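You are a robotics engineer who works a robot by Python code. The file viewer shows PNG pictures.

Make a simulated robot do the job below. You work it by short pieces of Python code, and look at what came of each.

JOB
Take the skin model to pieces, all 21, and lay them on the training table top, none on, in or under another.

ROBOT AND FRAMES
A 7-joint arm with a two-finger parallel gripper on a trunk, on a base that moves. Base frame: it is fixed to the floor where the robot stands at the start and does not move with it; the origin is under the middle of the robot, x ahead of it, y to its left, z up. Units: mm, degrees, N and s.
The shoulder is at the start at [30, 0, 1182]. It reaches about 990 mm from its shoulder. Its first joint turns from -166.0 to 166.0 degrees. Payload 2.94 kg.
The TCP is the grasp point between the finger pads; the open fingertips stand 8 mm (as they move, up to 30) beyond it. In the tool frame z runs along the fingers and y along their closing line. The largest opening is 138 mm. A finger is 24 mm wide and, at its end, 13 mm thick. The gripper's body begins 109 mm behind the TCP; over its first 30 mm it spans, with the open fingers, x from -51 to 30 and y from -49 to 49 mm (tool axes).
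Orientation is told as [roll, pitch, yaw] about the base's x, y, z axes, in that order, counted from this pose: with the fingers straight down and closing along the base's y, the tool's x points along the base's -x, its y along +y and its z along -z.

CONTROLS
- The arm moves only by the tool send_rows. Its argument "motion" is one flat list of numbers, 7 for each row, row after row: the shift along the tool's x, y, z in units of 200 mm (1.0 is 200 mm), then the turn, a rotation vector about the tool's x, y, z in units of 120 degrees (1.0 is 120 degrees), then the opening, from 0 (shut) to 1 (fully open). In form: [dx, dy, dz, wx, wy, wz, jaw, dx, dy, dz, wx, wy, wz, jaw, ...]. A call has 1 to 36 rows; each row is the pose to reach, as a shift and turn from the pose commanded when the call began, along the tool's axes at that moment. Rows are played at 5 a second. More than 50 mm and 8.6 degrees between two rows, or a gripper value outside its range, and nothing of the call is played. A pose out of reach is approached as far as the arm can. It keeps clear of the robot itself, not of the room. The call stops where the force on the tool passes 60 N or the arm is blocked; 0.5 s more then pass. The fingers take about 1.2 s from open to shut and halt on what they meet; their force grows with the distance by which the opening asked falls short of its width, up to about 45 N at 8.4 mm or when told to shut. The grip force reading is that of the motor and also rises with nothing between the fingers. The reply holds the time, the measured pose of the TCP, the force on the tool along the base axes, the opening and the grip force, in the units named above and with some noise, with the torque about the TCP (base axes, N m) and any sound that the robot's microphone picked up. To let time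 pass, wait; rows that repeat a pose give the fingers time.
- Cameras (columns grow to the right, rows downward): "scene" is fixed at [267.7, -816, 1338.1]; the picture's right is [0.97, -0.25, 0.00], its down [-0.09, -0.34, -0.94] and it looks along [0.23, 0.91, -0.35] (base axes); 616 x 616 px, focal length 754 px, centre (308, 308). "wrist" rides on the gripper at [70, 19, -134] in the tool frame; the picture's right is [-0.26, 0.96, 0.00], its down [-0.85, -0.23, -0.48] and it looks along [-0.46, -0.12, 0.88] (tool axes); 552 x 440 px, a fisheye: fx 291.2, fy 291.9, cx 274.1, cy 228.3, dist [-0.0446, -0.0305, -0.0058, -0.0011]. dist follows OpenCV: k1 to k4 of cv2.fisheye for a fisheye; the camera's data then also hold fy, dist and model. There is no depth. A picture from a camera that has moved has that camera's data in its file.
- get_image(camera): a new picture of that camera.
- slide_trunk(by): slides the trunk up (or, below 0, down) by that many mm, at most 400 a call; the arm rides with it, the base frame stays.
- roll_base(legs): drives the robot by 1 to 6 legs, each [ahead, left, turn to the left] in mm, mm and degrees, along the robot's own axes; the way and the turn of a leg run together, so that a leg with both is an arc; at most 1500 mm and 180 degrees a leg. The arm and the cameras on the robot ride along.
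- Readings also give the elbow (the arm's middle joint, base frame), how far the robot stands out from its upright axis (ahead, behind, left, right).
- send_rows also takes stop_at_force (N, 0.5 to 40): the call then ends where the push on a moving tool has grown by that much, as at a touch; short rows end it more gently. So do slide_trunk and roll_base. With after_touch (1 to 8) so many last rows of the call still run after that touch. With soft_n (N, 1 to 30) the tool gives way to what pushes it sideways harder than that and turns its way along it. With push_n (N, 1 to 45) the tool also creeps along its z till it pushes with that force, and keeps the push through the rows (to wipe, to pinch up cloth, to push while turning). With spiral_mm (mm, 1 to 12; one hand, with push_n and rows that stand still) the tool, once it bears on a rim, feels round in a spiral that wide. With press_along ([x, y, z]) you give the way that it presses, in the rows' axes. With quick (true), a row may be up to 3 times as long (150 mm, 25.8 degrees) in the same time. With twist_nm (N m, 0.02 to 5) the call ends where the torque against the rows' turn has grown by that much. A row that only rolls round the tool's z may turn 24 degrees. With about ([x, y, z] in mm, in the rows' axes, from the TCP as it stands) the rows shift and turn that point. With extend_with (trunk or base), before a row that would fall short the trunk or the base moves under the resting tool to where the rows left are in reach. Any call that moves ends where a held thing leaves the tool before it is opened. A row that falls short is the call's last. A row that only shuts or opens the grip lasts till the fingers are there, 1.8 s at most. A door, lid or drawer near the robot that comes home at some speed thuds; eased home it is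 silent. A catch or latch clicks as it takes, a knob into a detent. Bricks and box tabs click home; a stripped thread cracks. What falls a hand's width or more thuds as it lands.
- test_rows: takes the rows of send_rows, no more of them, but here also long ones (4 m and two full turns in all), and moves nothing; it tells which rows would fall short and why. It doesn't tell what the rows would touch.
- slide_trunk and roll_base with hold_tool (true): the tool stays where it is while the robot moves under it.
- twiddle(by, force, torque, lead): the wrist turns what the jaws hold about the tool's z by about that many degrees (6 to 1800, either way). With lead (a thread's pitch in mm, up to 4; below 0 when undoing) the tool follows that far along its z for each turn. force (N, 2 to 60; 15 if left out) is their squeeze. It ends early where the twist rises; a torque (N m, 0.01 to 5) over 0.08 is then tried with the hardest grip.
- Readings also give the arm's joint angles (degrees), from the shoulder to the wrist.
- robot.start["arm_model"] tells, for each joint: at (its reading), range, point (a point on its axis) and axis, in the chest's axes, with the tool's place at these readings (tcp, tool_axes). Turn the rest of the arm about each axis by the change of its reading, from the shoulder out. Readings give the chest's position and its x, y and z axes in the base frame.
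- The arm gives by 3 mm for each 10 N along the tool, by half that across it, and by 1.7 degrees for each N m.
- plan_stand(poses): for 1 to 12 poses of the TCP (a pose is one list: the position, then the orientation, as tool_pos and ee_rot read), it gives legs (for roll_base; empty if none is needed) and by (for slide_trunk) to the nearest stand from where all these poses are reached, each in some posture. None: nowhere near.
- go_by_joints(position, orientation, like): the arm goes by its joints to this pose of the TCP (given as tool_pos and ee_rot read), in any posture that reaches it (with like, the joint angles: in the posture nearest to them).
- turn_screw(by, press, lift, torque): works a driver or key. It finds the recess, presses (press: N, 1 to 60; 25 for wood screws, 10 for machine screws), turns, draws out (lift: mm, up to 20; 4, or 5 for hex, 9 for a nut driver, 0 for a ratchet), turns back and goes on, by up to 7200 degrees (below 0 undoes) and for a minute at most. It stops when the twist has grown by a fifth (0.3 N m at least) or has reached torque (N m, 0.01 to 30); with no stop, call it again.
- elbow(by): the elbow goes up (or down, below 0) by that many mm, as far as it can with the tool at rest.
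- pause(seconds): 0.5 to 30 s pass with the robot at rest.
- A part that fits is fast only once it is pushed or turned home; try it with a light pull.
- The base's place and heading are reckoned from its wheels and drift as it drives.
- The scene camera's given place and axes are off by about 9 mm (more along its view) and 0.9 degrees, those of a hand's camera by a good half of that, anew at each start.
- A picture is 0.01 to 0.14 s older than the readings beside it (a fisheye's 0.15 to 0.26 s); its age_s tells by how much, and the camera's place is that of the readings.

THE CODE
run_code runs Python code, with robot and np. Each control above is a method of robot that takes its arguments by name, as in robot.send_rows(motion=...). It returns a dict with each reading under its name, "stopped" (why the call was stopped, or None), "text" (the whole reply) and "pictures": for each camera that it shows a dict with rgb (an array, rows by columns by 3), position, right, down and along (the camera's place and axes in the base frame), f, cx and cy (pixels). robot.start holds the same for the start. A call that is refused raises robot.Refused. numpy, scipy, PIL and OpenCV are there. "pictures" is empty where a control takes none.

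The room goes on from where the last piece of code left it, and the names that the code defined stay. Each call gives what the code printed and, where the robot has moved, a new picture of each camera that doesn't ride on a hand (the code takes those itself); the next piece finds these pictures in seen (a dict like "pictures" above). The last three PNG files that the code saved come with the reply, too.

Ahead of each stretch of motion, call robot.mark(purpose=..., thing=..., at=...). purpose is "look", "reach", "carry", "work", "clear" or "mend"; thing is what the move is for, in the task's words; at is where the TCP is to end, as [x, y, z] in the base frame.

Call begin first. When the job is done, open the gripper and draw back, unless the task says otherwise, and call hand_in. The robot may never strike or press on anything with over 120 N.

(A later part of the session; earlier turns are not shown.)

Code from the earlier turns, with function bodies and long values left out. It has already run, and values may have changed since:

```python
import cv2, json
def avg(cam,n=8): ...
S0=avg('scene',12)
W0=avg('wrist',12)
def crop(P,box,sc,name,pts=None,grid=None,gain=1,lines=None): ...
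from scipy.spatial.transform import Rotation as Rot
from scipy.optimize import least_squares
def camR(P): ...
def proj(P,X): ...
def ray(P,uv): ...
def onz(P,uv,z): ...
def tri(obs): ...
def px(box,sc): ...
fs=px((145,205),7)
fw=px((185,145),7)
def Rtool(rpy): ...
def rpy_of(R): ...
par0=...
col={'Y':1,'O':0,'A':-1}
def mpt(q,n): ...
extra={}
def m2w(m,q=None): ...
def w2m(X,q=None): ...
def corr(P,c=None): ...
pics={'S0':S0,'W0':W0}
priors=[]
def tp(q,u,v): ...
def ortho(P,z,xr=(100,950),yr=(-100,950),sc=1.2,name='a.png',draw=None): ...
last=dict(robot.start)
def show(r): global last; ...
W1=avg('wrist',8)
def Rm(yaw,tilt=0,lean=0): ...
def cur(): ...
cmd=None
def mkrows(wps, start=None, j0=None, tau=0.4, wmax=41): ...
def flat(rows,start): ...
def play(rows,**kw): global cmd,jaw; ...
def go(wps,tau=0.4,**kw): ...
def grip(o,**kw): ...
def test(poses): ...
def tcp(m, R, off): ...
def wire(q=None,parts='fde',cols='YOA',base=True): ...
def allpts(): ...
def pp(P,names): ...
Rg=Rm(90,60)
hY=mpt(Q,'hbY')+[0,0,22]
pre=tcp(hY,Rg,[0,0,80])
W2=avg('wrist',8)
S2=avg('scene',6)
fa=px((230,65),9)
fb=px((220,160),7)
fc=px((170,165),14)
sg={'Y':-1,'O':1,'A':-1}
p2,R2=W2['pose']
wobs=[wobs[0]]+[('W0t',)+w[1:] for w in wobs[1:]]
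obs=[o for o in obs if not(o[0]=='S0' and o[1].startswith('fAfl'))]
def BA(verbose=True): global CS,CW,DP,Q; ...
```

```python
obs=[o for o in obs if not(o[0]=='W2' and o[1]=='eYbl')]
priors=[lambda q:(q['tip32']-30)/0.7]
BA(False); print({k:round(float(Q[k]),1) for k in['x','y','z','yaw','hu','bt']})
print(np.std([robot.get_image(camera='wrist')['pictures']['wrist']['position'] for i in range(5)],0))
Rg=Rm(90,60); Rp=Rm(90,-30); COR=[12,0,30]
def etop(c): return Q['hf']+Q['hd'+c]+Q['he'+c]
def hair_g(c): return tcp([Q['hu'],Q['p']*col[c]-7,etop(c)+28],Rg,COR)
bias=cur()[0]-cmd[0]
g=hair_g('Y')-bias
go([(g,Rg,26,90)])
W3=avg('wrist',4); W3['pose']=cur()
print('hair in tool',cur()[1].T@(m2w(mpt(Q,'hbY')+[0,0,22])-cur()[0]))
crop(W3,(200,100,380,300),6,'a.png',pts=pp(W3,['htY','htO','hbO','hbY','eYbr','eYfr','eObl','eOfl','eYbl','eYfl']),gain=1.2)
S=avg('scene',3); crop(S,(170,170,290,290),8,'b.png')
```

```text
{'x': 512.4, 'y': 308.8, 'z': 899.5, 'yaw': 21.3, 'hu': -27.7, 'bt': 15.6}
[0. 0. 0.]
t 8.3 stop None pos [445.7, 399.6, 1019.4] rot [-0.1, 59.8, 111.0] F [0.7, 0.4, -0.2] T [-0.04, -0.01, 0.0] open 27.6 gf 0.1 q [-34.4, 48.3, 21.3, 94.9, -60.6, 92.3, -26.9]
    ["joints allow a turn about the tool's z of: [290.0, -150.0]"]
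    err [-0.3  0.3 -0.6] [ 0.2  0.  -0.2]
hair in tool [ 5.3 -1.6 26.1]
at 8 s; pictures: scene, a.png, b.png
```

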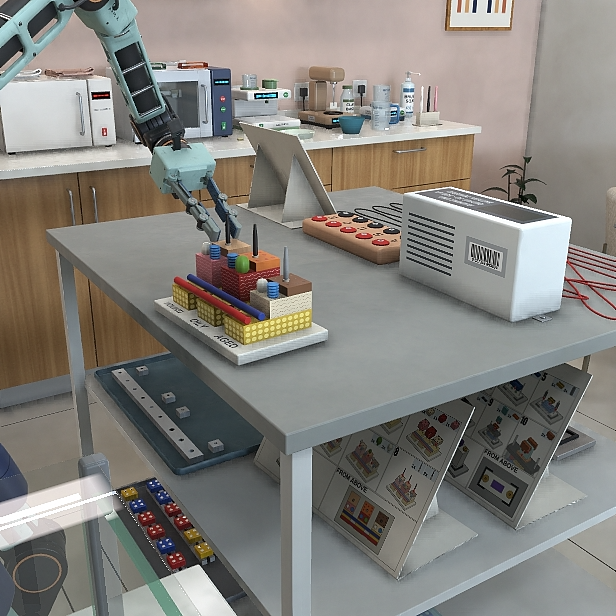

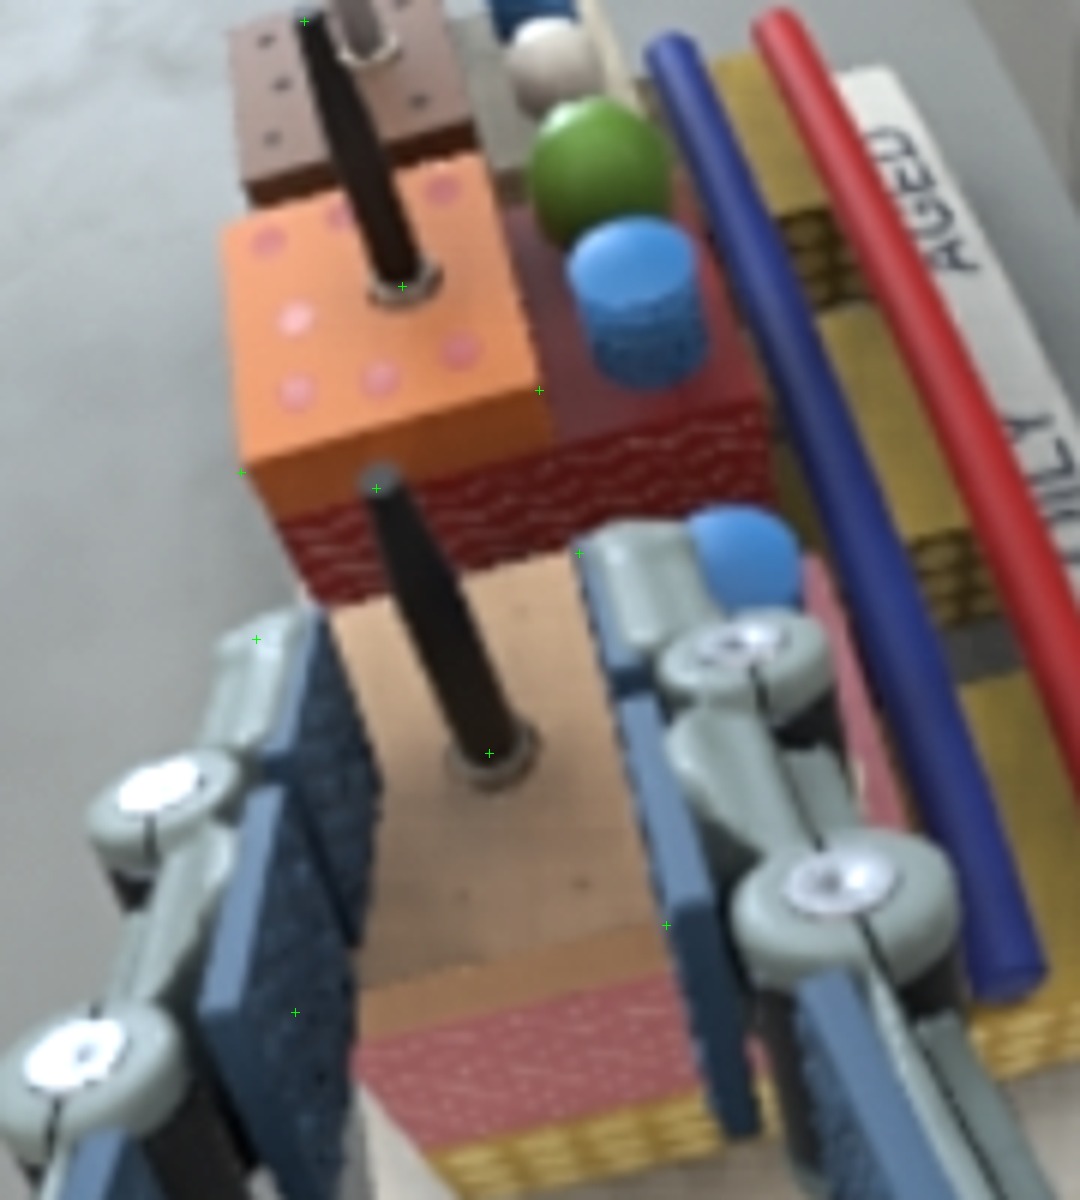

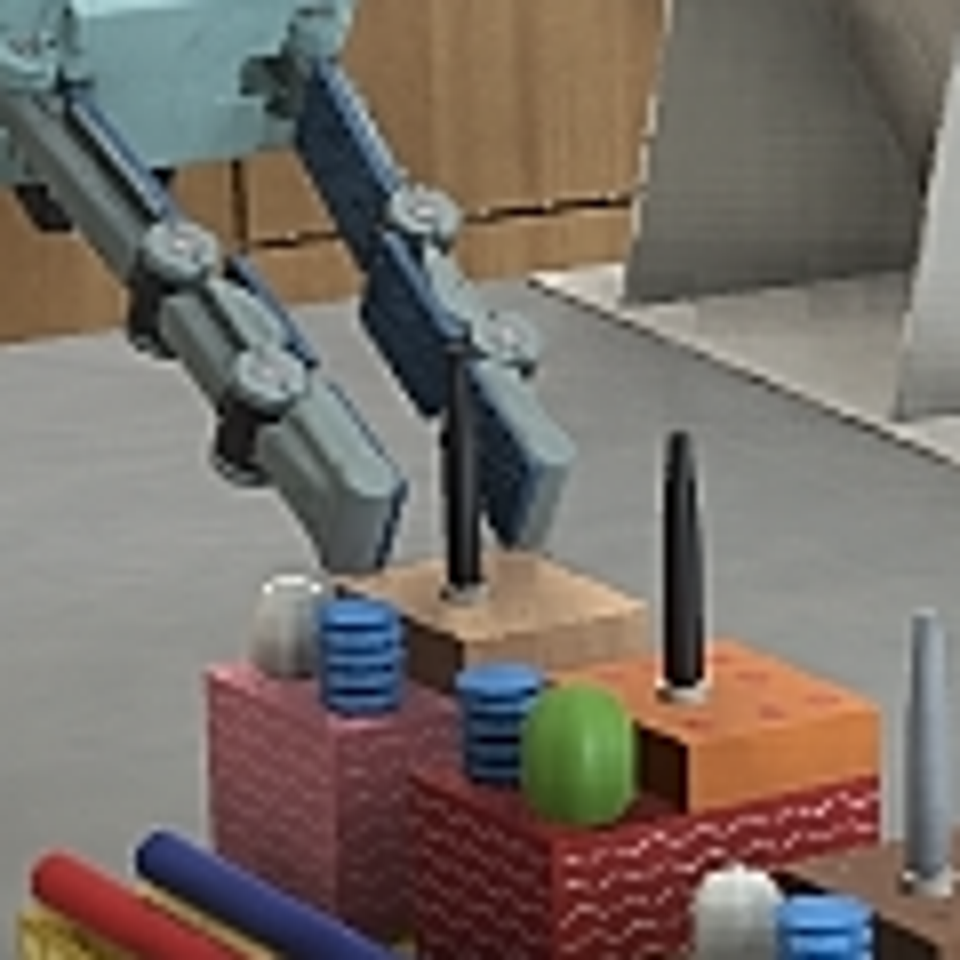

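```python
g=hair_g('Y')
play([(g,Rg,0)])
robot.mark(purpose='work',thing='hair of the young skin',at=(g+[0,0,32]).tolist())
r=go([(g+[0,0,32],Rg,0,50)],stop_at_force=20)
W=avg('wrist',3); crop(W,(170,80,420,320),4,'a.png',gain=1.2)
S=avg('scene',3); crop(S,(145,150,335,370),5.5,'b.png',pts=pp(S,['bFY','bFA','bBA','eYbr','eYfr']))
```

```text
t 9.0 stop None pos [447.4, 399.6, 1019.5] rot [0.0, 59.9, 111.2] F [0.6, 0.1, 0.9] T [-0.02, -0.03, 0.03] open 7.5 gf 39.1 q [-34.5, 48.4, 21.3, 94.9, -60.9, 92.1, -27.1]
    ["joints allow a turn about the tool's z of: [290.0, -150.0]"]
    err [ 0.2 -0.3 -0.5] [ 0.1  0.  -0.1]
t 10.9 stop None pos [445.7, 401.1, 1051.1] rot [-0.1, 59.9, 111.2] F [-0.1, -0.7, 0.2] T [0.0, 0.01, -0.02] open 7.5 gf 45.1 q [-34.1, 44.7, 21.7, 95.1, -59.9, 93.8, -29.9]
    ["joints allow a turn about the tool's z of: [290.0, -150.0]"]
    err [-1.5  1.2 -0.9] [ 0.1 -0.  -0. ]
at 11 s; pictures: scene, a.png, b.png
```

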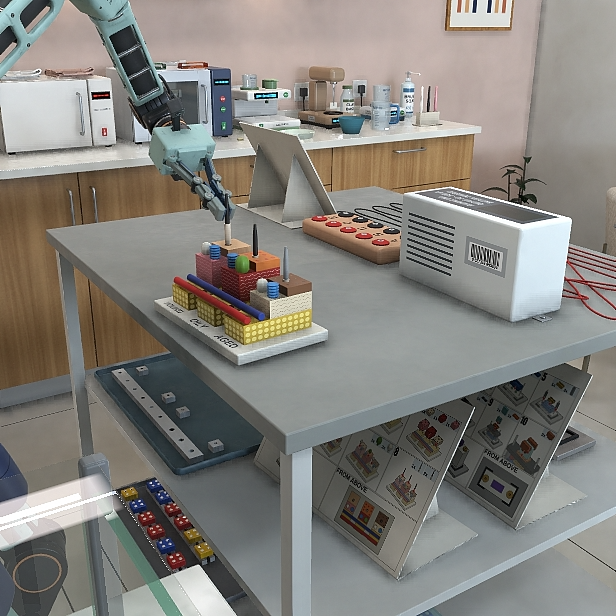

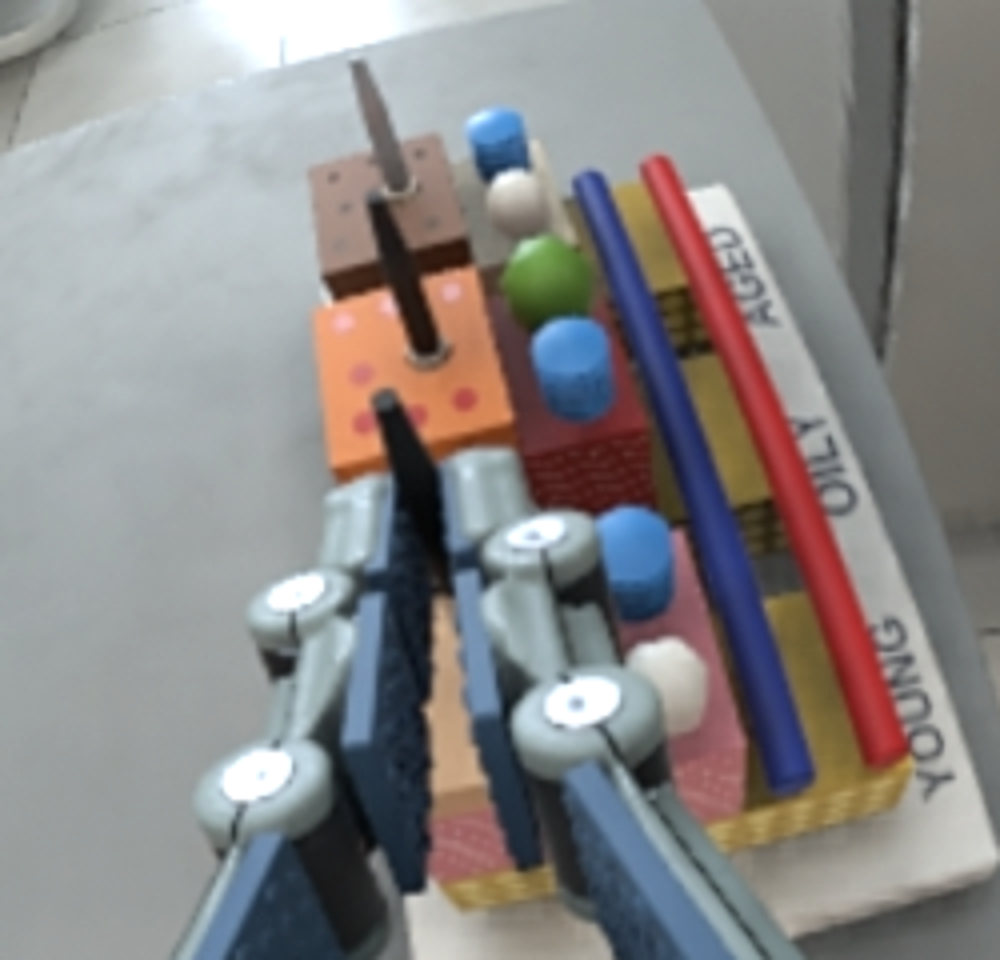

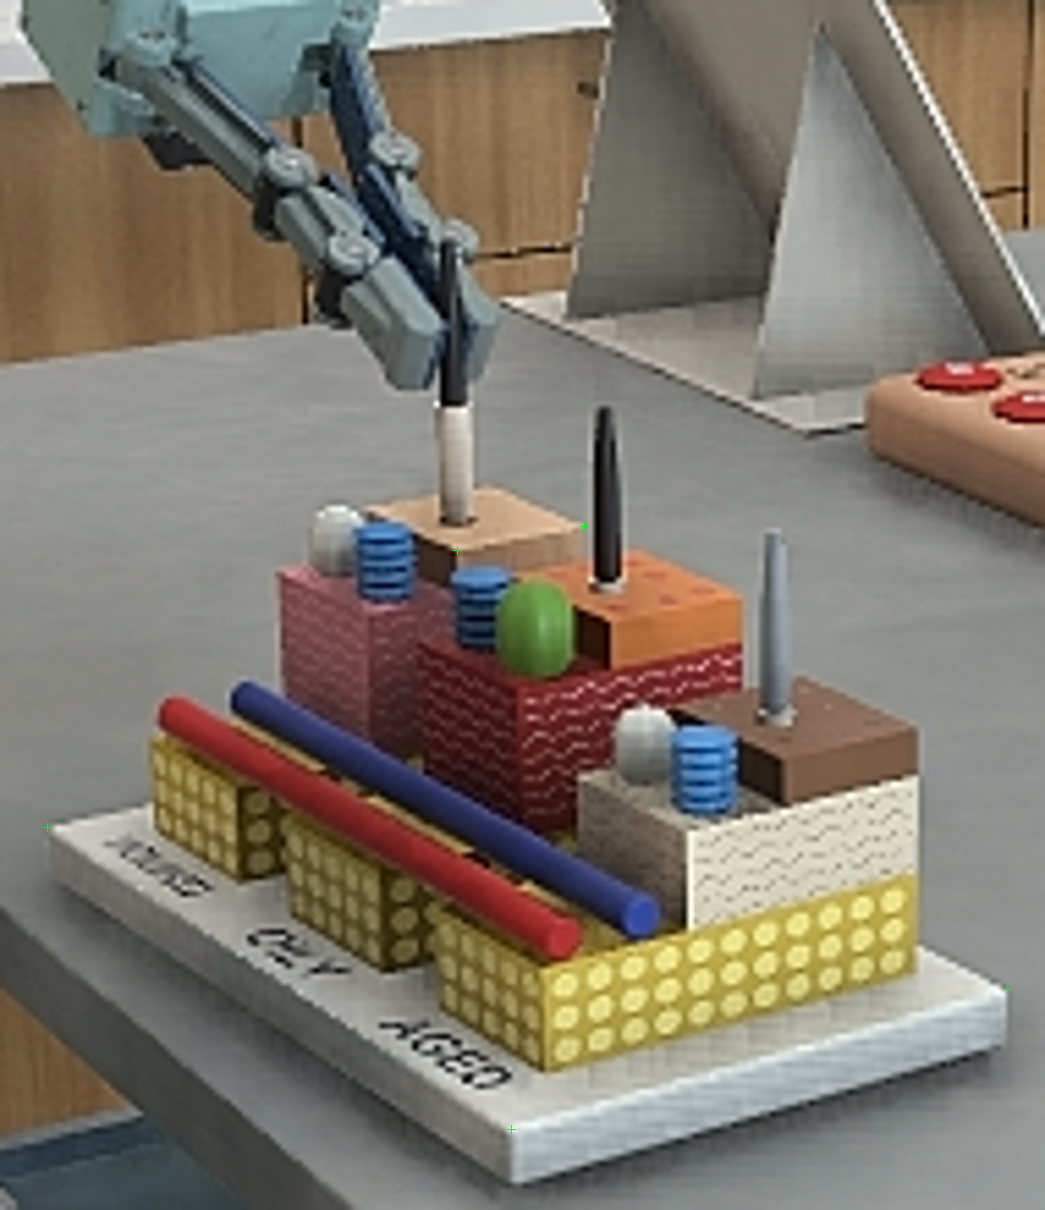

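```python
robot.mark(purpose='work',thing='hair of the young skin',at=(g+[0,0,55]).tolist())
r=go([(g+[0,0,55],Rg,0,70)])
S=avg('scene',3); crop(S,(180,160,290,280),8,'b.png',pts=proj(corr(S),m2w([[Q['hu']+10,Q['p'],etop('Y')+h] for h in range(0,110,10)])))
```

```text
t 11.9 stop None pos [447.1, 399.5, 1074.4] rot [-0.2, 59.9, 111.2] F [0.2, 0.2, -0.6] T [0.02, -0.01, 0.02] open 7.5 gf 45.0 q [-33.9, 42.2, 22.0, 94.9, -59.2, 95.1, -32.1]
    ["joints allow a turn about the tool's z of: [290.0, -140.0]"]
    err [-0.1 -0.4 -0.6] [ 0.1 -0.1  0.1]
at 12 s; pictures: scene, b.png
```

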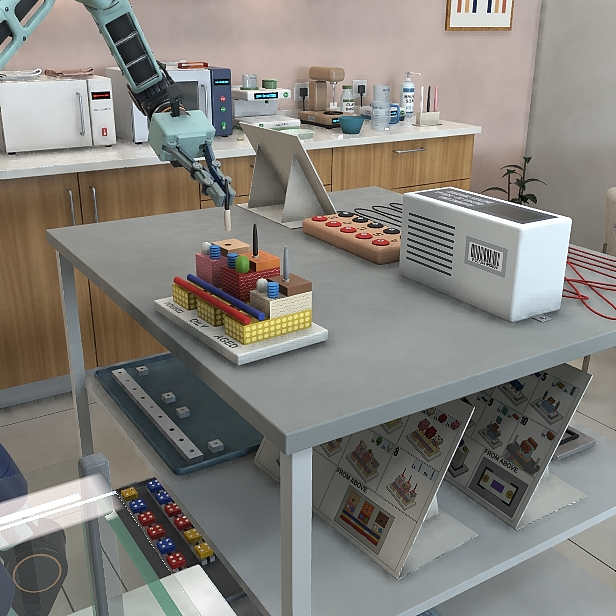

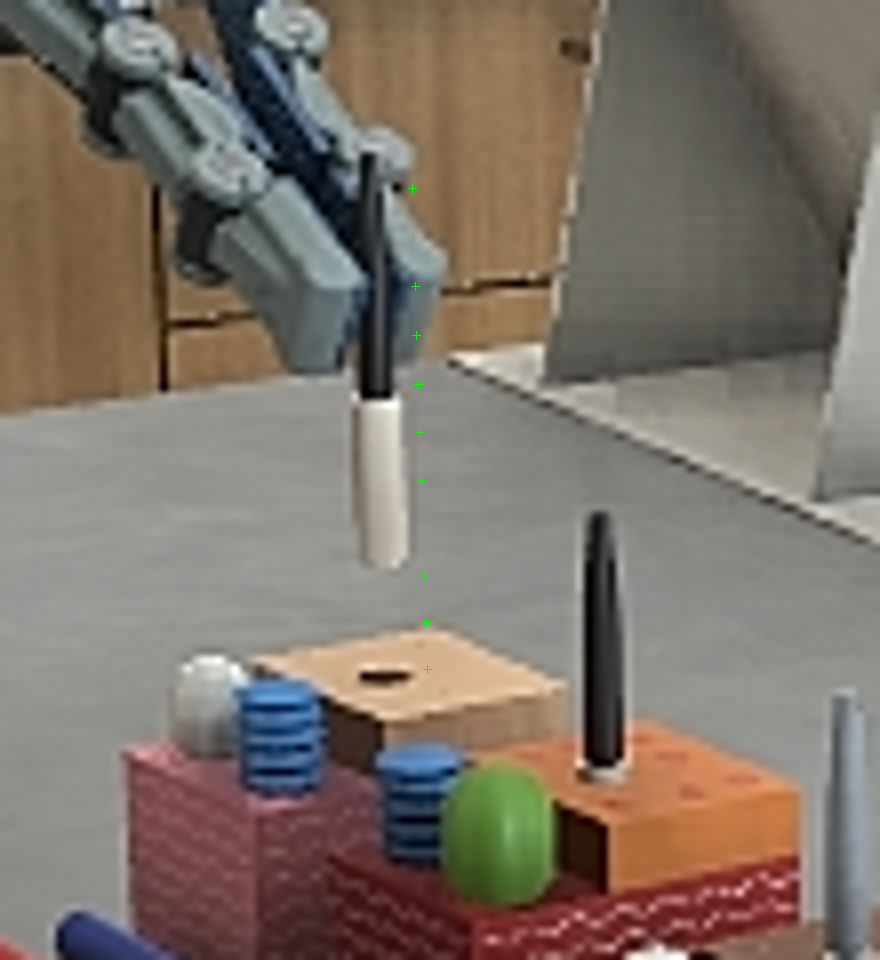

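```python
zt=-Q['bt']
pl=tcp([140,450,zt],Rp,COR)
robot.mark(purpose='carry',thing='hair of the young skin',at=pl.tolist())
mid=tcp([60,300,110],Rm(90,15),COR)
go([(mid,Rm(90,15),0,220),(pl+[0,0,35],Rp,0,220),(pl+[0,0,8],Rp,0,90)])
r=go([(pl+[0,0,-4],Rp,0,10)],tau=0.01,stop_at_force=2.5)
p,R=cur(); print('corner',p+R@COR,'table',Q['z']+zt)
W=avg('wrist',3); crop(W,(150,100,400,340),4,'a.png',gain=1.2)
S=avg('scene',3); crop(S,(190,170,310,290),8,'b.png')
```

```text
t 15.4 stop None pos [481.4, 775.1, 924.5] rot [-0.2, -30.1, 111.1] F [-0.1, 0.2, -0.2] T [0.0, -0.01, 0.02] open 7.5 gf 44.9 q [-20.5, 76.1, 52.6, 51.0, -26.2, 55.0, -62.8]
    ["joints allow a turn about the tool's z of: [260.0, -120.0]"]
    err [0.3 0.5 0.7] [ 0.2 -0.1 -0.3]
t 17.1 stop None pos [480.5, 776.2, 912.7] rot [0.0, -30.0, 111.1] F [1.1, 0.4, -0.5] T [0.01, -0.01, 0.03] open 7.5 gf 44.8 q [-20.7, 77.1, 52.2, 50.9, -26.4, 54.1, -63.1]
    ["joints allow a turn about the tool's z of: [260.0, -120.0]"]
    err [-0.6  1.6  0.9] [ 0.   0.  -0.2]
corner [478.8 780.5 880.7] table 883.8465025006798
at 17 s; pictures: scene, a.png, b.png
```

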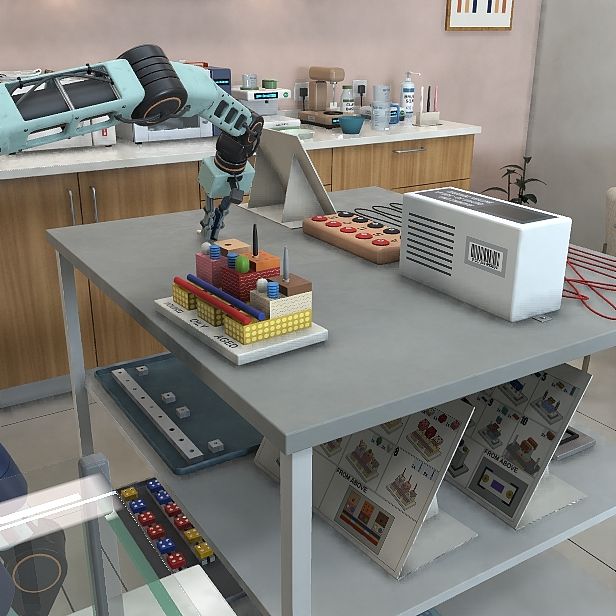

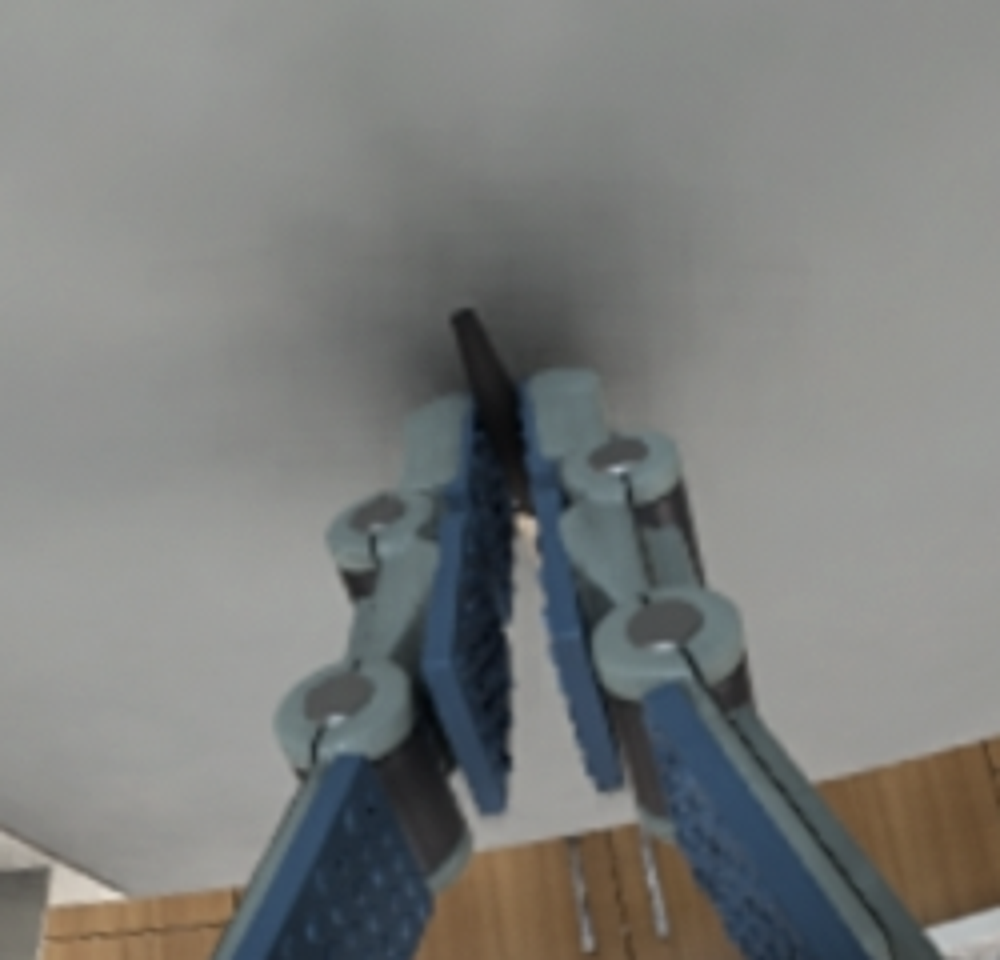

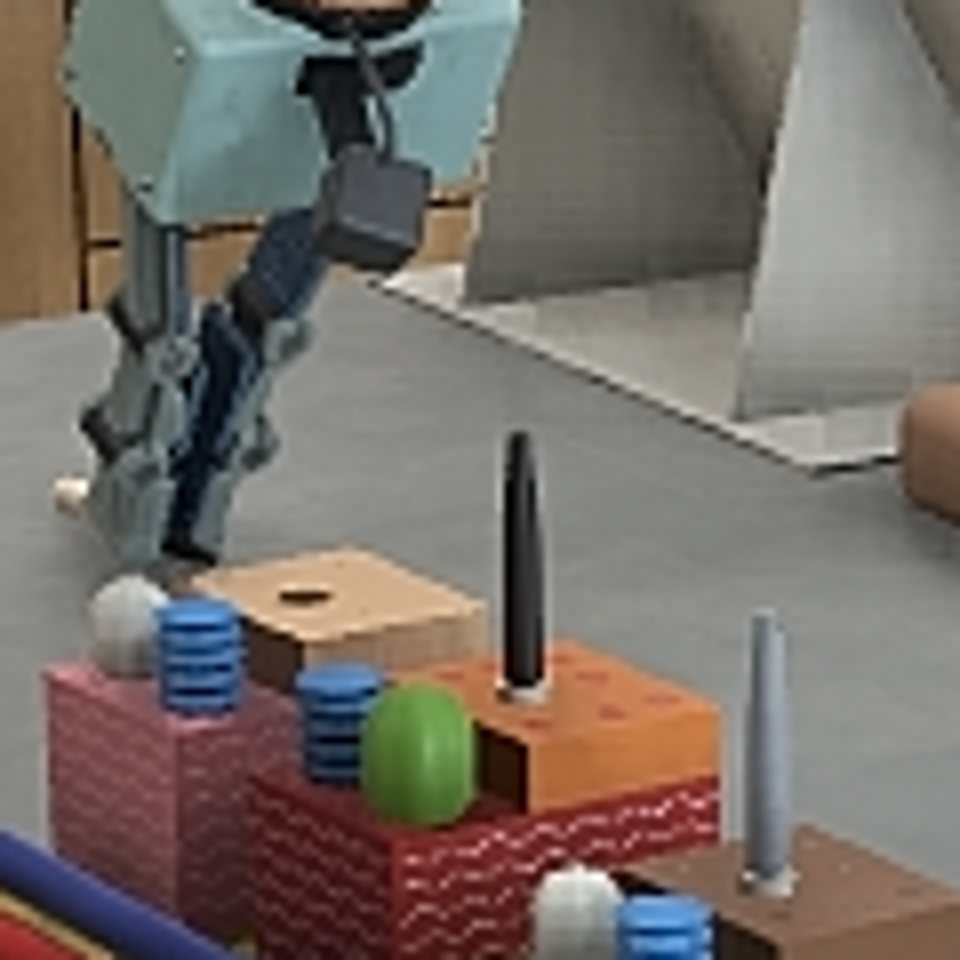

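```python
r=go([(pl+[0,0,-14],Rp,0,8)],tau=0.01,stop_at_force=2.5)
p,R=cur(); print('corner',p+R@COR,'table',Q['z']+zt)
```

```text
t 18.6 stop stopped in row 5: the force on the tool changed by as much as was asked; the commanded pose now lies on the row's line, as far along as the tool got pos [479.9, 776.0, 910.5] rot [-0.1, -30.0, 111.1] F [0.3, -0.6, 0.9] T [-0.01, 0.0, -0.01] open 7.5 gf 44.4 q [-20.8, 77.4, 52.1, 50.8, -26.4, 54.0, -63.2]
    ["joints allow a turn about the tool's z of: [260.0, -120.0]", "stopped in row 5: the force on the tool changed by as much as was asked; the commanded pose now lies on the row's line, as far along as the tool got"]
corner [478.3 780.3 878.5] table 883.8465025006798
at 19 s; pictures: scene
```

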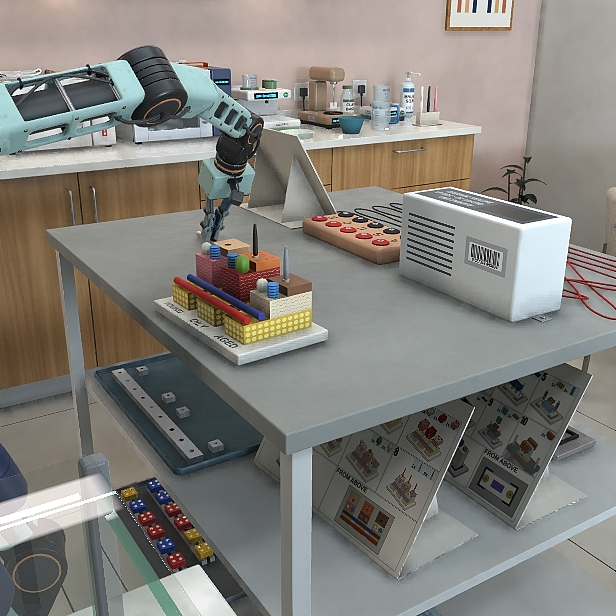

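```python
def tip(o): return 30-(65.6-np.sqrt(65.6**2-(o/2-20)**2))
def show(r):
    global last
    last=r
    print('t',r['clock'],'pos',r['tool_pos'],'rot',r['ee_rot'],'F',r['force'],'open',r['opening'],'gf',r['grasp_force'])
    ex=[l for l in r['text'].split('\n') if l.split(':')[0] not in robot.start and not l.startswith('joints allow')]
    if ex: print('   ',ex)
    return r
cmd=(np.array([pl[0]-0.5,pl[1]+0.7,910.0]),Rp)
p=cmd[0]
robot.mark(purpose='clear',thing='hair of the young skin',at=(p+[0,0,40]).tolist())
rows=[(p+[0,0,0.5],Rp,14),(p+[0,0,1.5],Rp,24)]
rows+=mkrows([(p+[0,0,45],Rp,28,100)],start=rows[-1][:2],j0=24)
play(rows)
W=avg('wrist',2); crop(W,(120,80,420,380),3,'a.png',gain=1.2)
robot.mark(purpose='reach',thing='hair of the oily skin',at=hair_g('O').tolist())
g=hair_g('O'); mid=tcp([30,220,120],Rm(90,25),COR)
go([(mid,Rm(90,25),28,220),(g-Rg[:,2]*45,Rg,28,220),(g,Rg,28,90)])
W=avg('wrist',3); crop(W,(200,100,380,300),5,'b.png',pts=pp(W,['htO','hbO','hbA','htA','eAbl','eAfl']),gain=1.2)
print('hair in tool',cur()[1].T@(m2w(mpt(Q,'hbO')+[0,0,22])-cur()[0]))
S=avg('scene',3); crop(S,(170,170,310,300),7,'c.png')
```

```text
t 20.7 pos [480.5, 774.5, 953.6] rot [-0.1, -30.0, 111.1] F [-0.3, -0.8, -0.1] open 26.9 gf 0.1
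    err [-0.1 -0.8 -1.4] [ 0.  -0.1 -0.2]
t 24.2 pos [478.2, 320.2, 1019.7] rot [-0.2, 59.7, 111.2] F [0.0, 0.1, 0.0] open 26.9 gf 0.0
    err [ 0.7 -1.8  0.1] [0.3 0.  0.1]
hair in tool [ 3.7  0.  24.6]
at 24 s; pictures: scene, a.png, b.png, c.png
```

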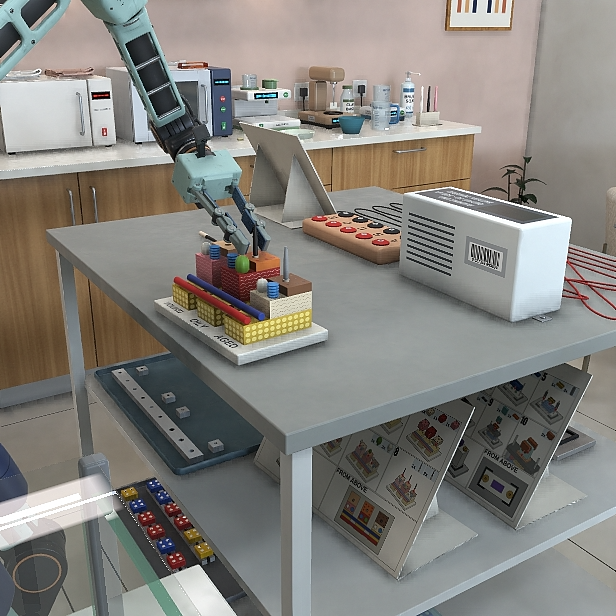

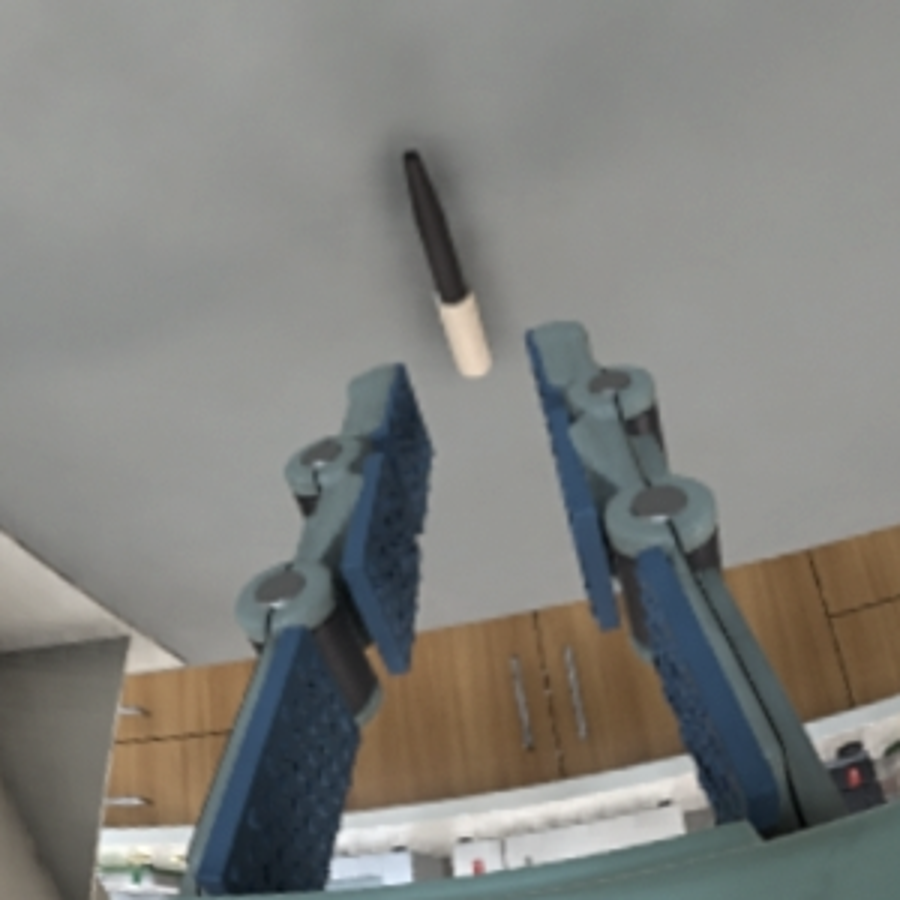

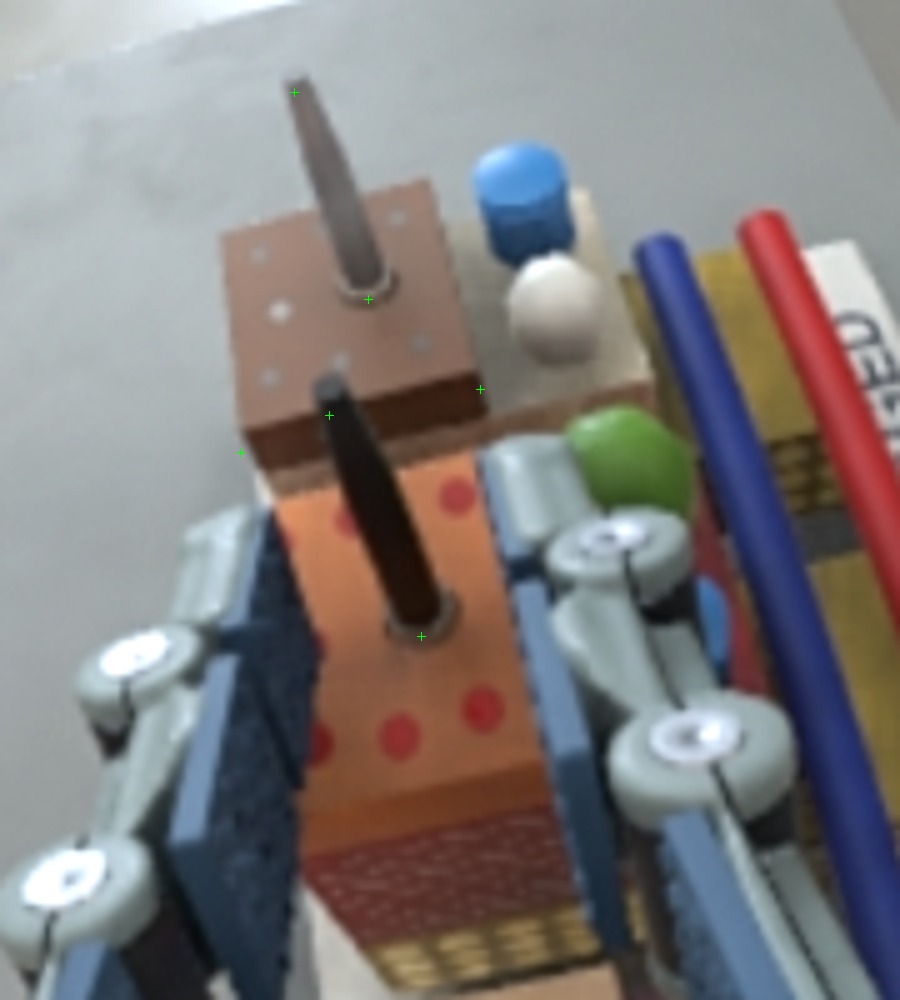

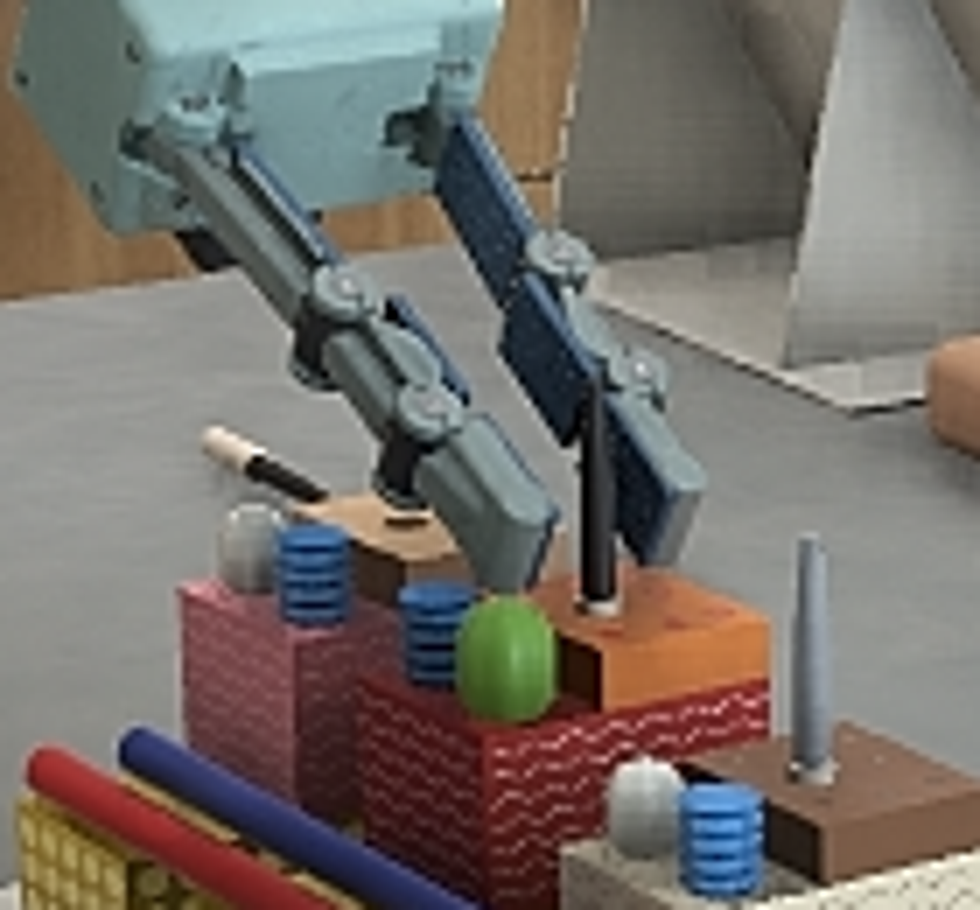

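```python
W_=avg('wrist',3); print(W['position'],W_['position'],W_['age_s'])
crop(W_,(200,100,380,300),5,'b.png',pts=pp(W_,['htO','hbO','hbA','htA','eAbl','eAfl']),gain=1.2)
def shift(A,B,box):
    a=cv2.cvtColor(A['rgb'],cv2.COLOR_RGB2GRAY).astype(np.float32)[box[1]:box[3],box[0]:box[2]]; b=cv2.cvtColor(B['rgb'],cv2.COLOR_RGB2GRAY).astype(np.float32)[box[1]:box[3],box[0]:box[2]]
    try:
        cc,M=cv2.findTransformECC(a,b,np.eye(2,3,dtype=np.float32),cv2.MOTION_TRANSLATION); return round(float(M[0,2]),2),round(float(M[1,2]),2),round(cc,3)
    except Exception as e: return None
def basemoved():
    S=avg('scene',3); print('base shift px',[shift(S0,S,b) for b in[(205,346,260,372),(312,322,335,350),(148,292,170,318)]]); return S
S=basemoved()
print(last['text'])
```

```text
[ 431.1  388.4 1147.8] [ 431.1  388.4 1147.8] 0.209
base shift px [(-0.33, 0.04, 0.985), (-0.06, 0.04, 0.995), (0.15, 0.11, 0.982)]
clock: 24.2
tool_pos: [478.2, 320.2, 1019.7]
ee_rot: [-0.2, 59.7, 111.2]
force: [0.0, 0.1, 0.0]
torque: [-0.01, -0.01, 0.0]
opening: 26.9
grasp_force: 0.0
joint angles: [-28.0, 43.7, 16.9, 103.2, -65.0, 83.5, -28.7]
elbow: [255.0, 353.1, 1422.2]
joints allow a turn about the tool's z of: [210.0, -150.0]
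trunk travel left (down, up): [-403.0, 50.0]
robot x, y, heading: [-10.4, 215.2, 0.1]
stands out: [524.0, 283.0, 377.0, 283.0]
chest position: [-10.5, 214.9, 1183.0]
chest axes: [[1.0, 0.0018, 0.0], [-0.0018, 1.0, 0.0001], [0.0, -0.0001, 1.0]]
at 24 s; pictures: b.png
```

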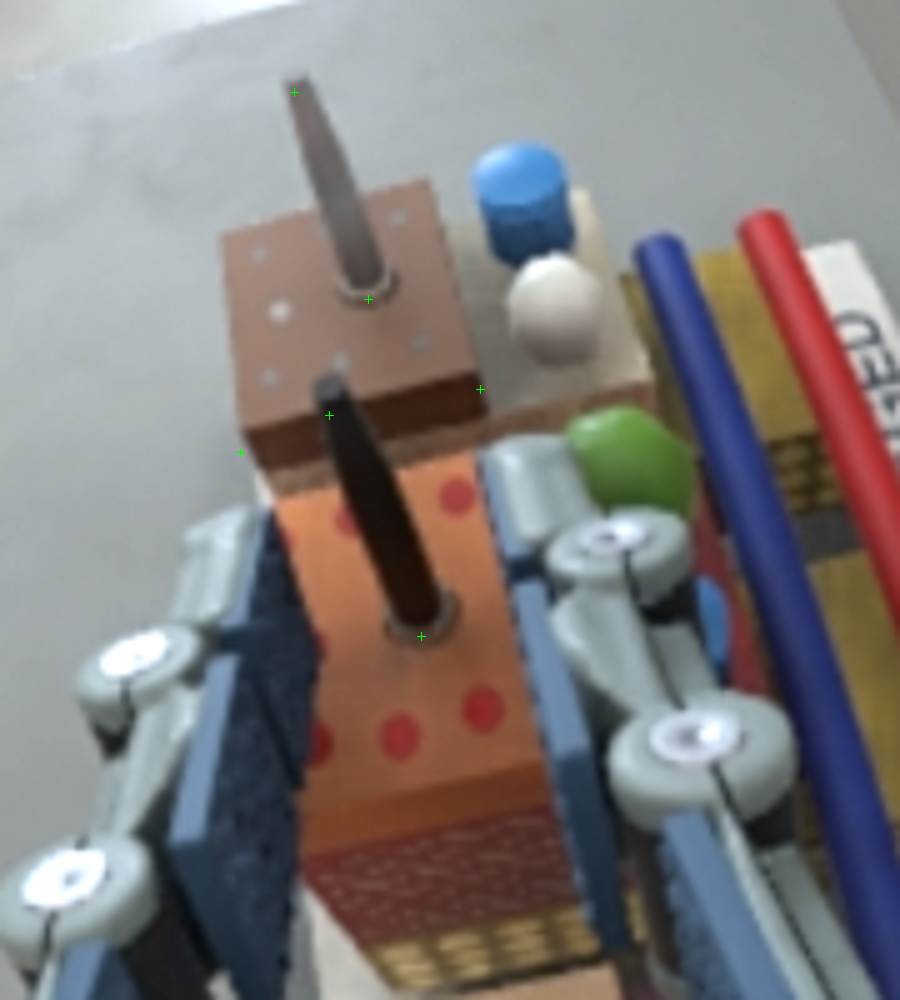

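```python
grip(0)
W=avg('wrist',2); crop(W,(200,100,380,300),5,'a.png',pts=pp(W,['htO','hbO','hbA','htA','eAbl','eAfl']),gain=1.2)
ZC=878.5-Q['z']   # model height at which COR touches with near-shut fingers
def lay_hair(c,u,v,name):
    g=cmd[0]; pl=tcp([u,v,ZC+1.0],Rp,COR)
    robot.mark(purpose='carry',thing=name,at=pl.tolist())
    mid=tcp([u*0.4,270,115],Rm(90,15),COR)
    return go([(g+[0,0,48],Rg,0,70),(mid,Rm(90,15),0,220),(pl+[0,0,30],Rp,0,220),(pl+[0,0,5],Rp,0,80),(pl,Rp,0,20)])
def release(name,o1,o2,up=1.5):
    p,R=cmd; robot.mark(purpose='clear',thing=name,at=(p+[0,0,40]).tolist())
    return play([(p+[0,0,up/3],R,o1),(p+[0,0,up],R,o2)])
assert 5<last['opening']<10
r=lay_hair('O',80,450,'hair of the oily skin')
assert not r['stopped']
release('hair of the oily skin',14,24)
g=hair_g('A'); mid=tcp([20,200,125],Rm(90,25),COR)
robot.mark(purpose='reach',thing='hair of the aged skin',at=g.tolist())
go([(cmd[0]+[0,0,35],Rp,28,100),(mid,Rm(90,25),28,220),(g-Rg[:,2]*45+[0,0,12],Rg,28,220),(g,Rg,28,90)])
W=avg('wrist',3); crop(W,(200,100,380,300),5,'b.png',pts=pp(W,['hbA','htA','eAbl','eAfl']),gain=1.2)
S=avg('scene',3); crop(S,(150,170,330,310),6,'c.png')
```

```text
t 25.2 pos [477.4, 320.9, 1018.7] rot [-0.2, 59.7, 111.3] F [0.1, -0.1, -0.1] open 7.6 gf 44.6
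    ['mean force: [-0.07, -0.12, -0.22]']
    err [-0.1 -1.1 -0.9] [0.3 0.  0.2]
t 29.5 pos [425.5, 752.4, 910.7] rot [0.0, -30.2, 111.4] F [0.3, -0.3, -0.3] open 7.6 gf 44.4
    err [ 0.3 -0.4 -0.8] [0.2 0.1 0.1]
t 30.6 pos [426.3, 751.9, 911.8] rot [-0.1, -30.3, 111.2] F [0.4, -0.1, -0.2] open 24.1 gf 0.0
    err [ 1.1 -0.9 -1.2] [ 0.3  0.  -0.1]
t 34.7 pos [506.5, 244.4, 1002.5] rot [-0.1, 60.1, 111.2] F [0.9, -0.4, 0.5] open 27.1 gf 0.0
    err [-1.4  0.3 -1. ] [-0.1 -0.1 -0. ]
at 35 s; pictures: scene, a.png, b.png, c.png
```

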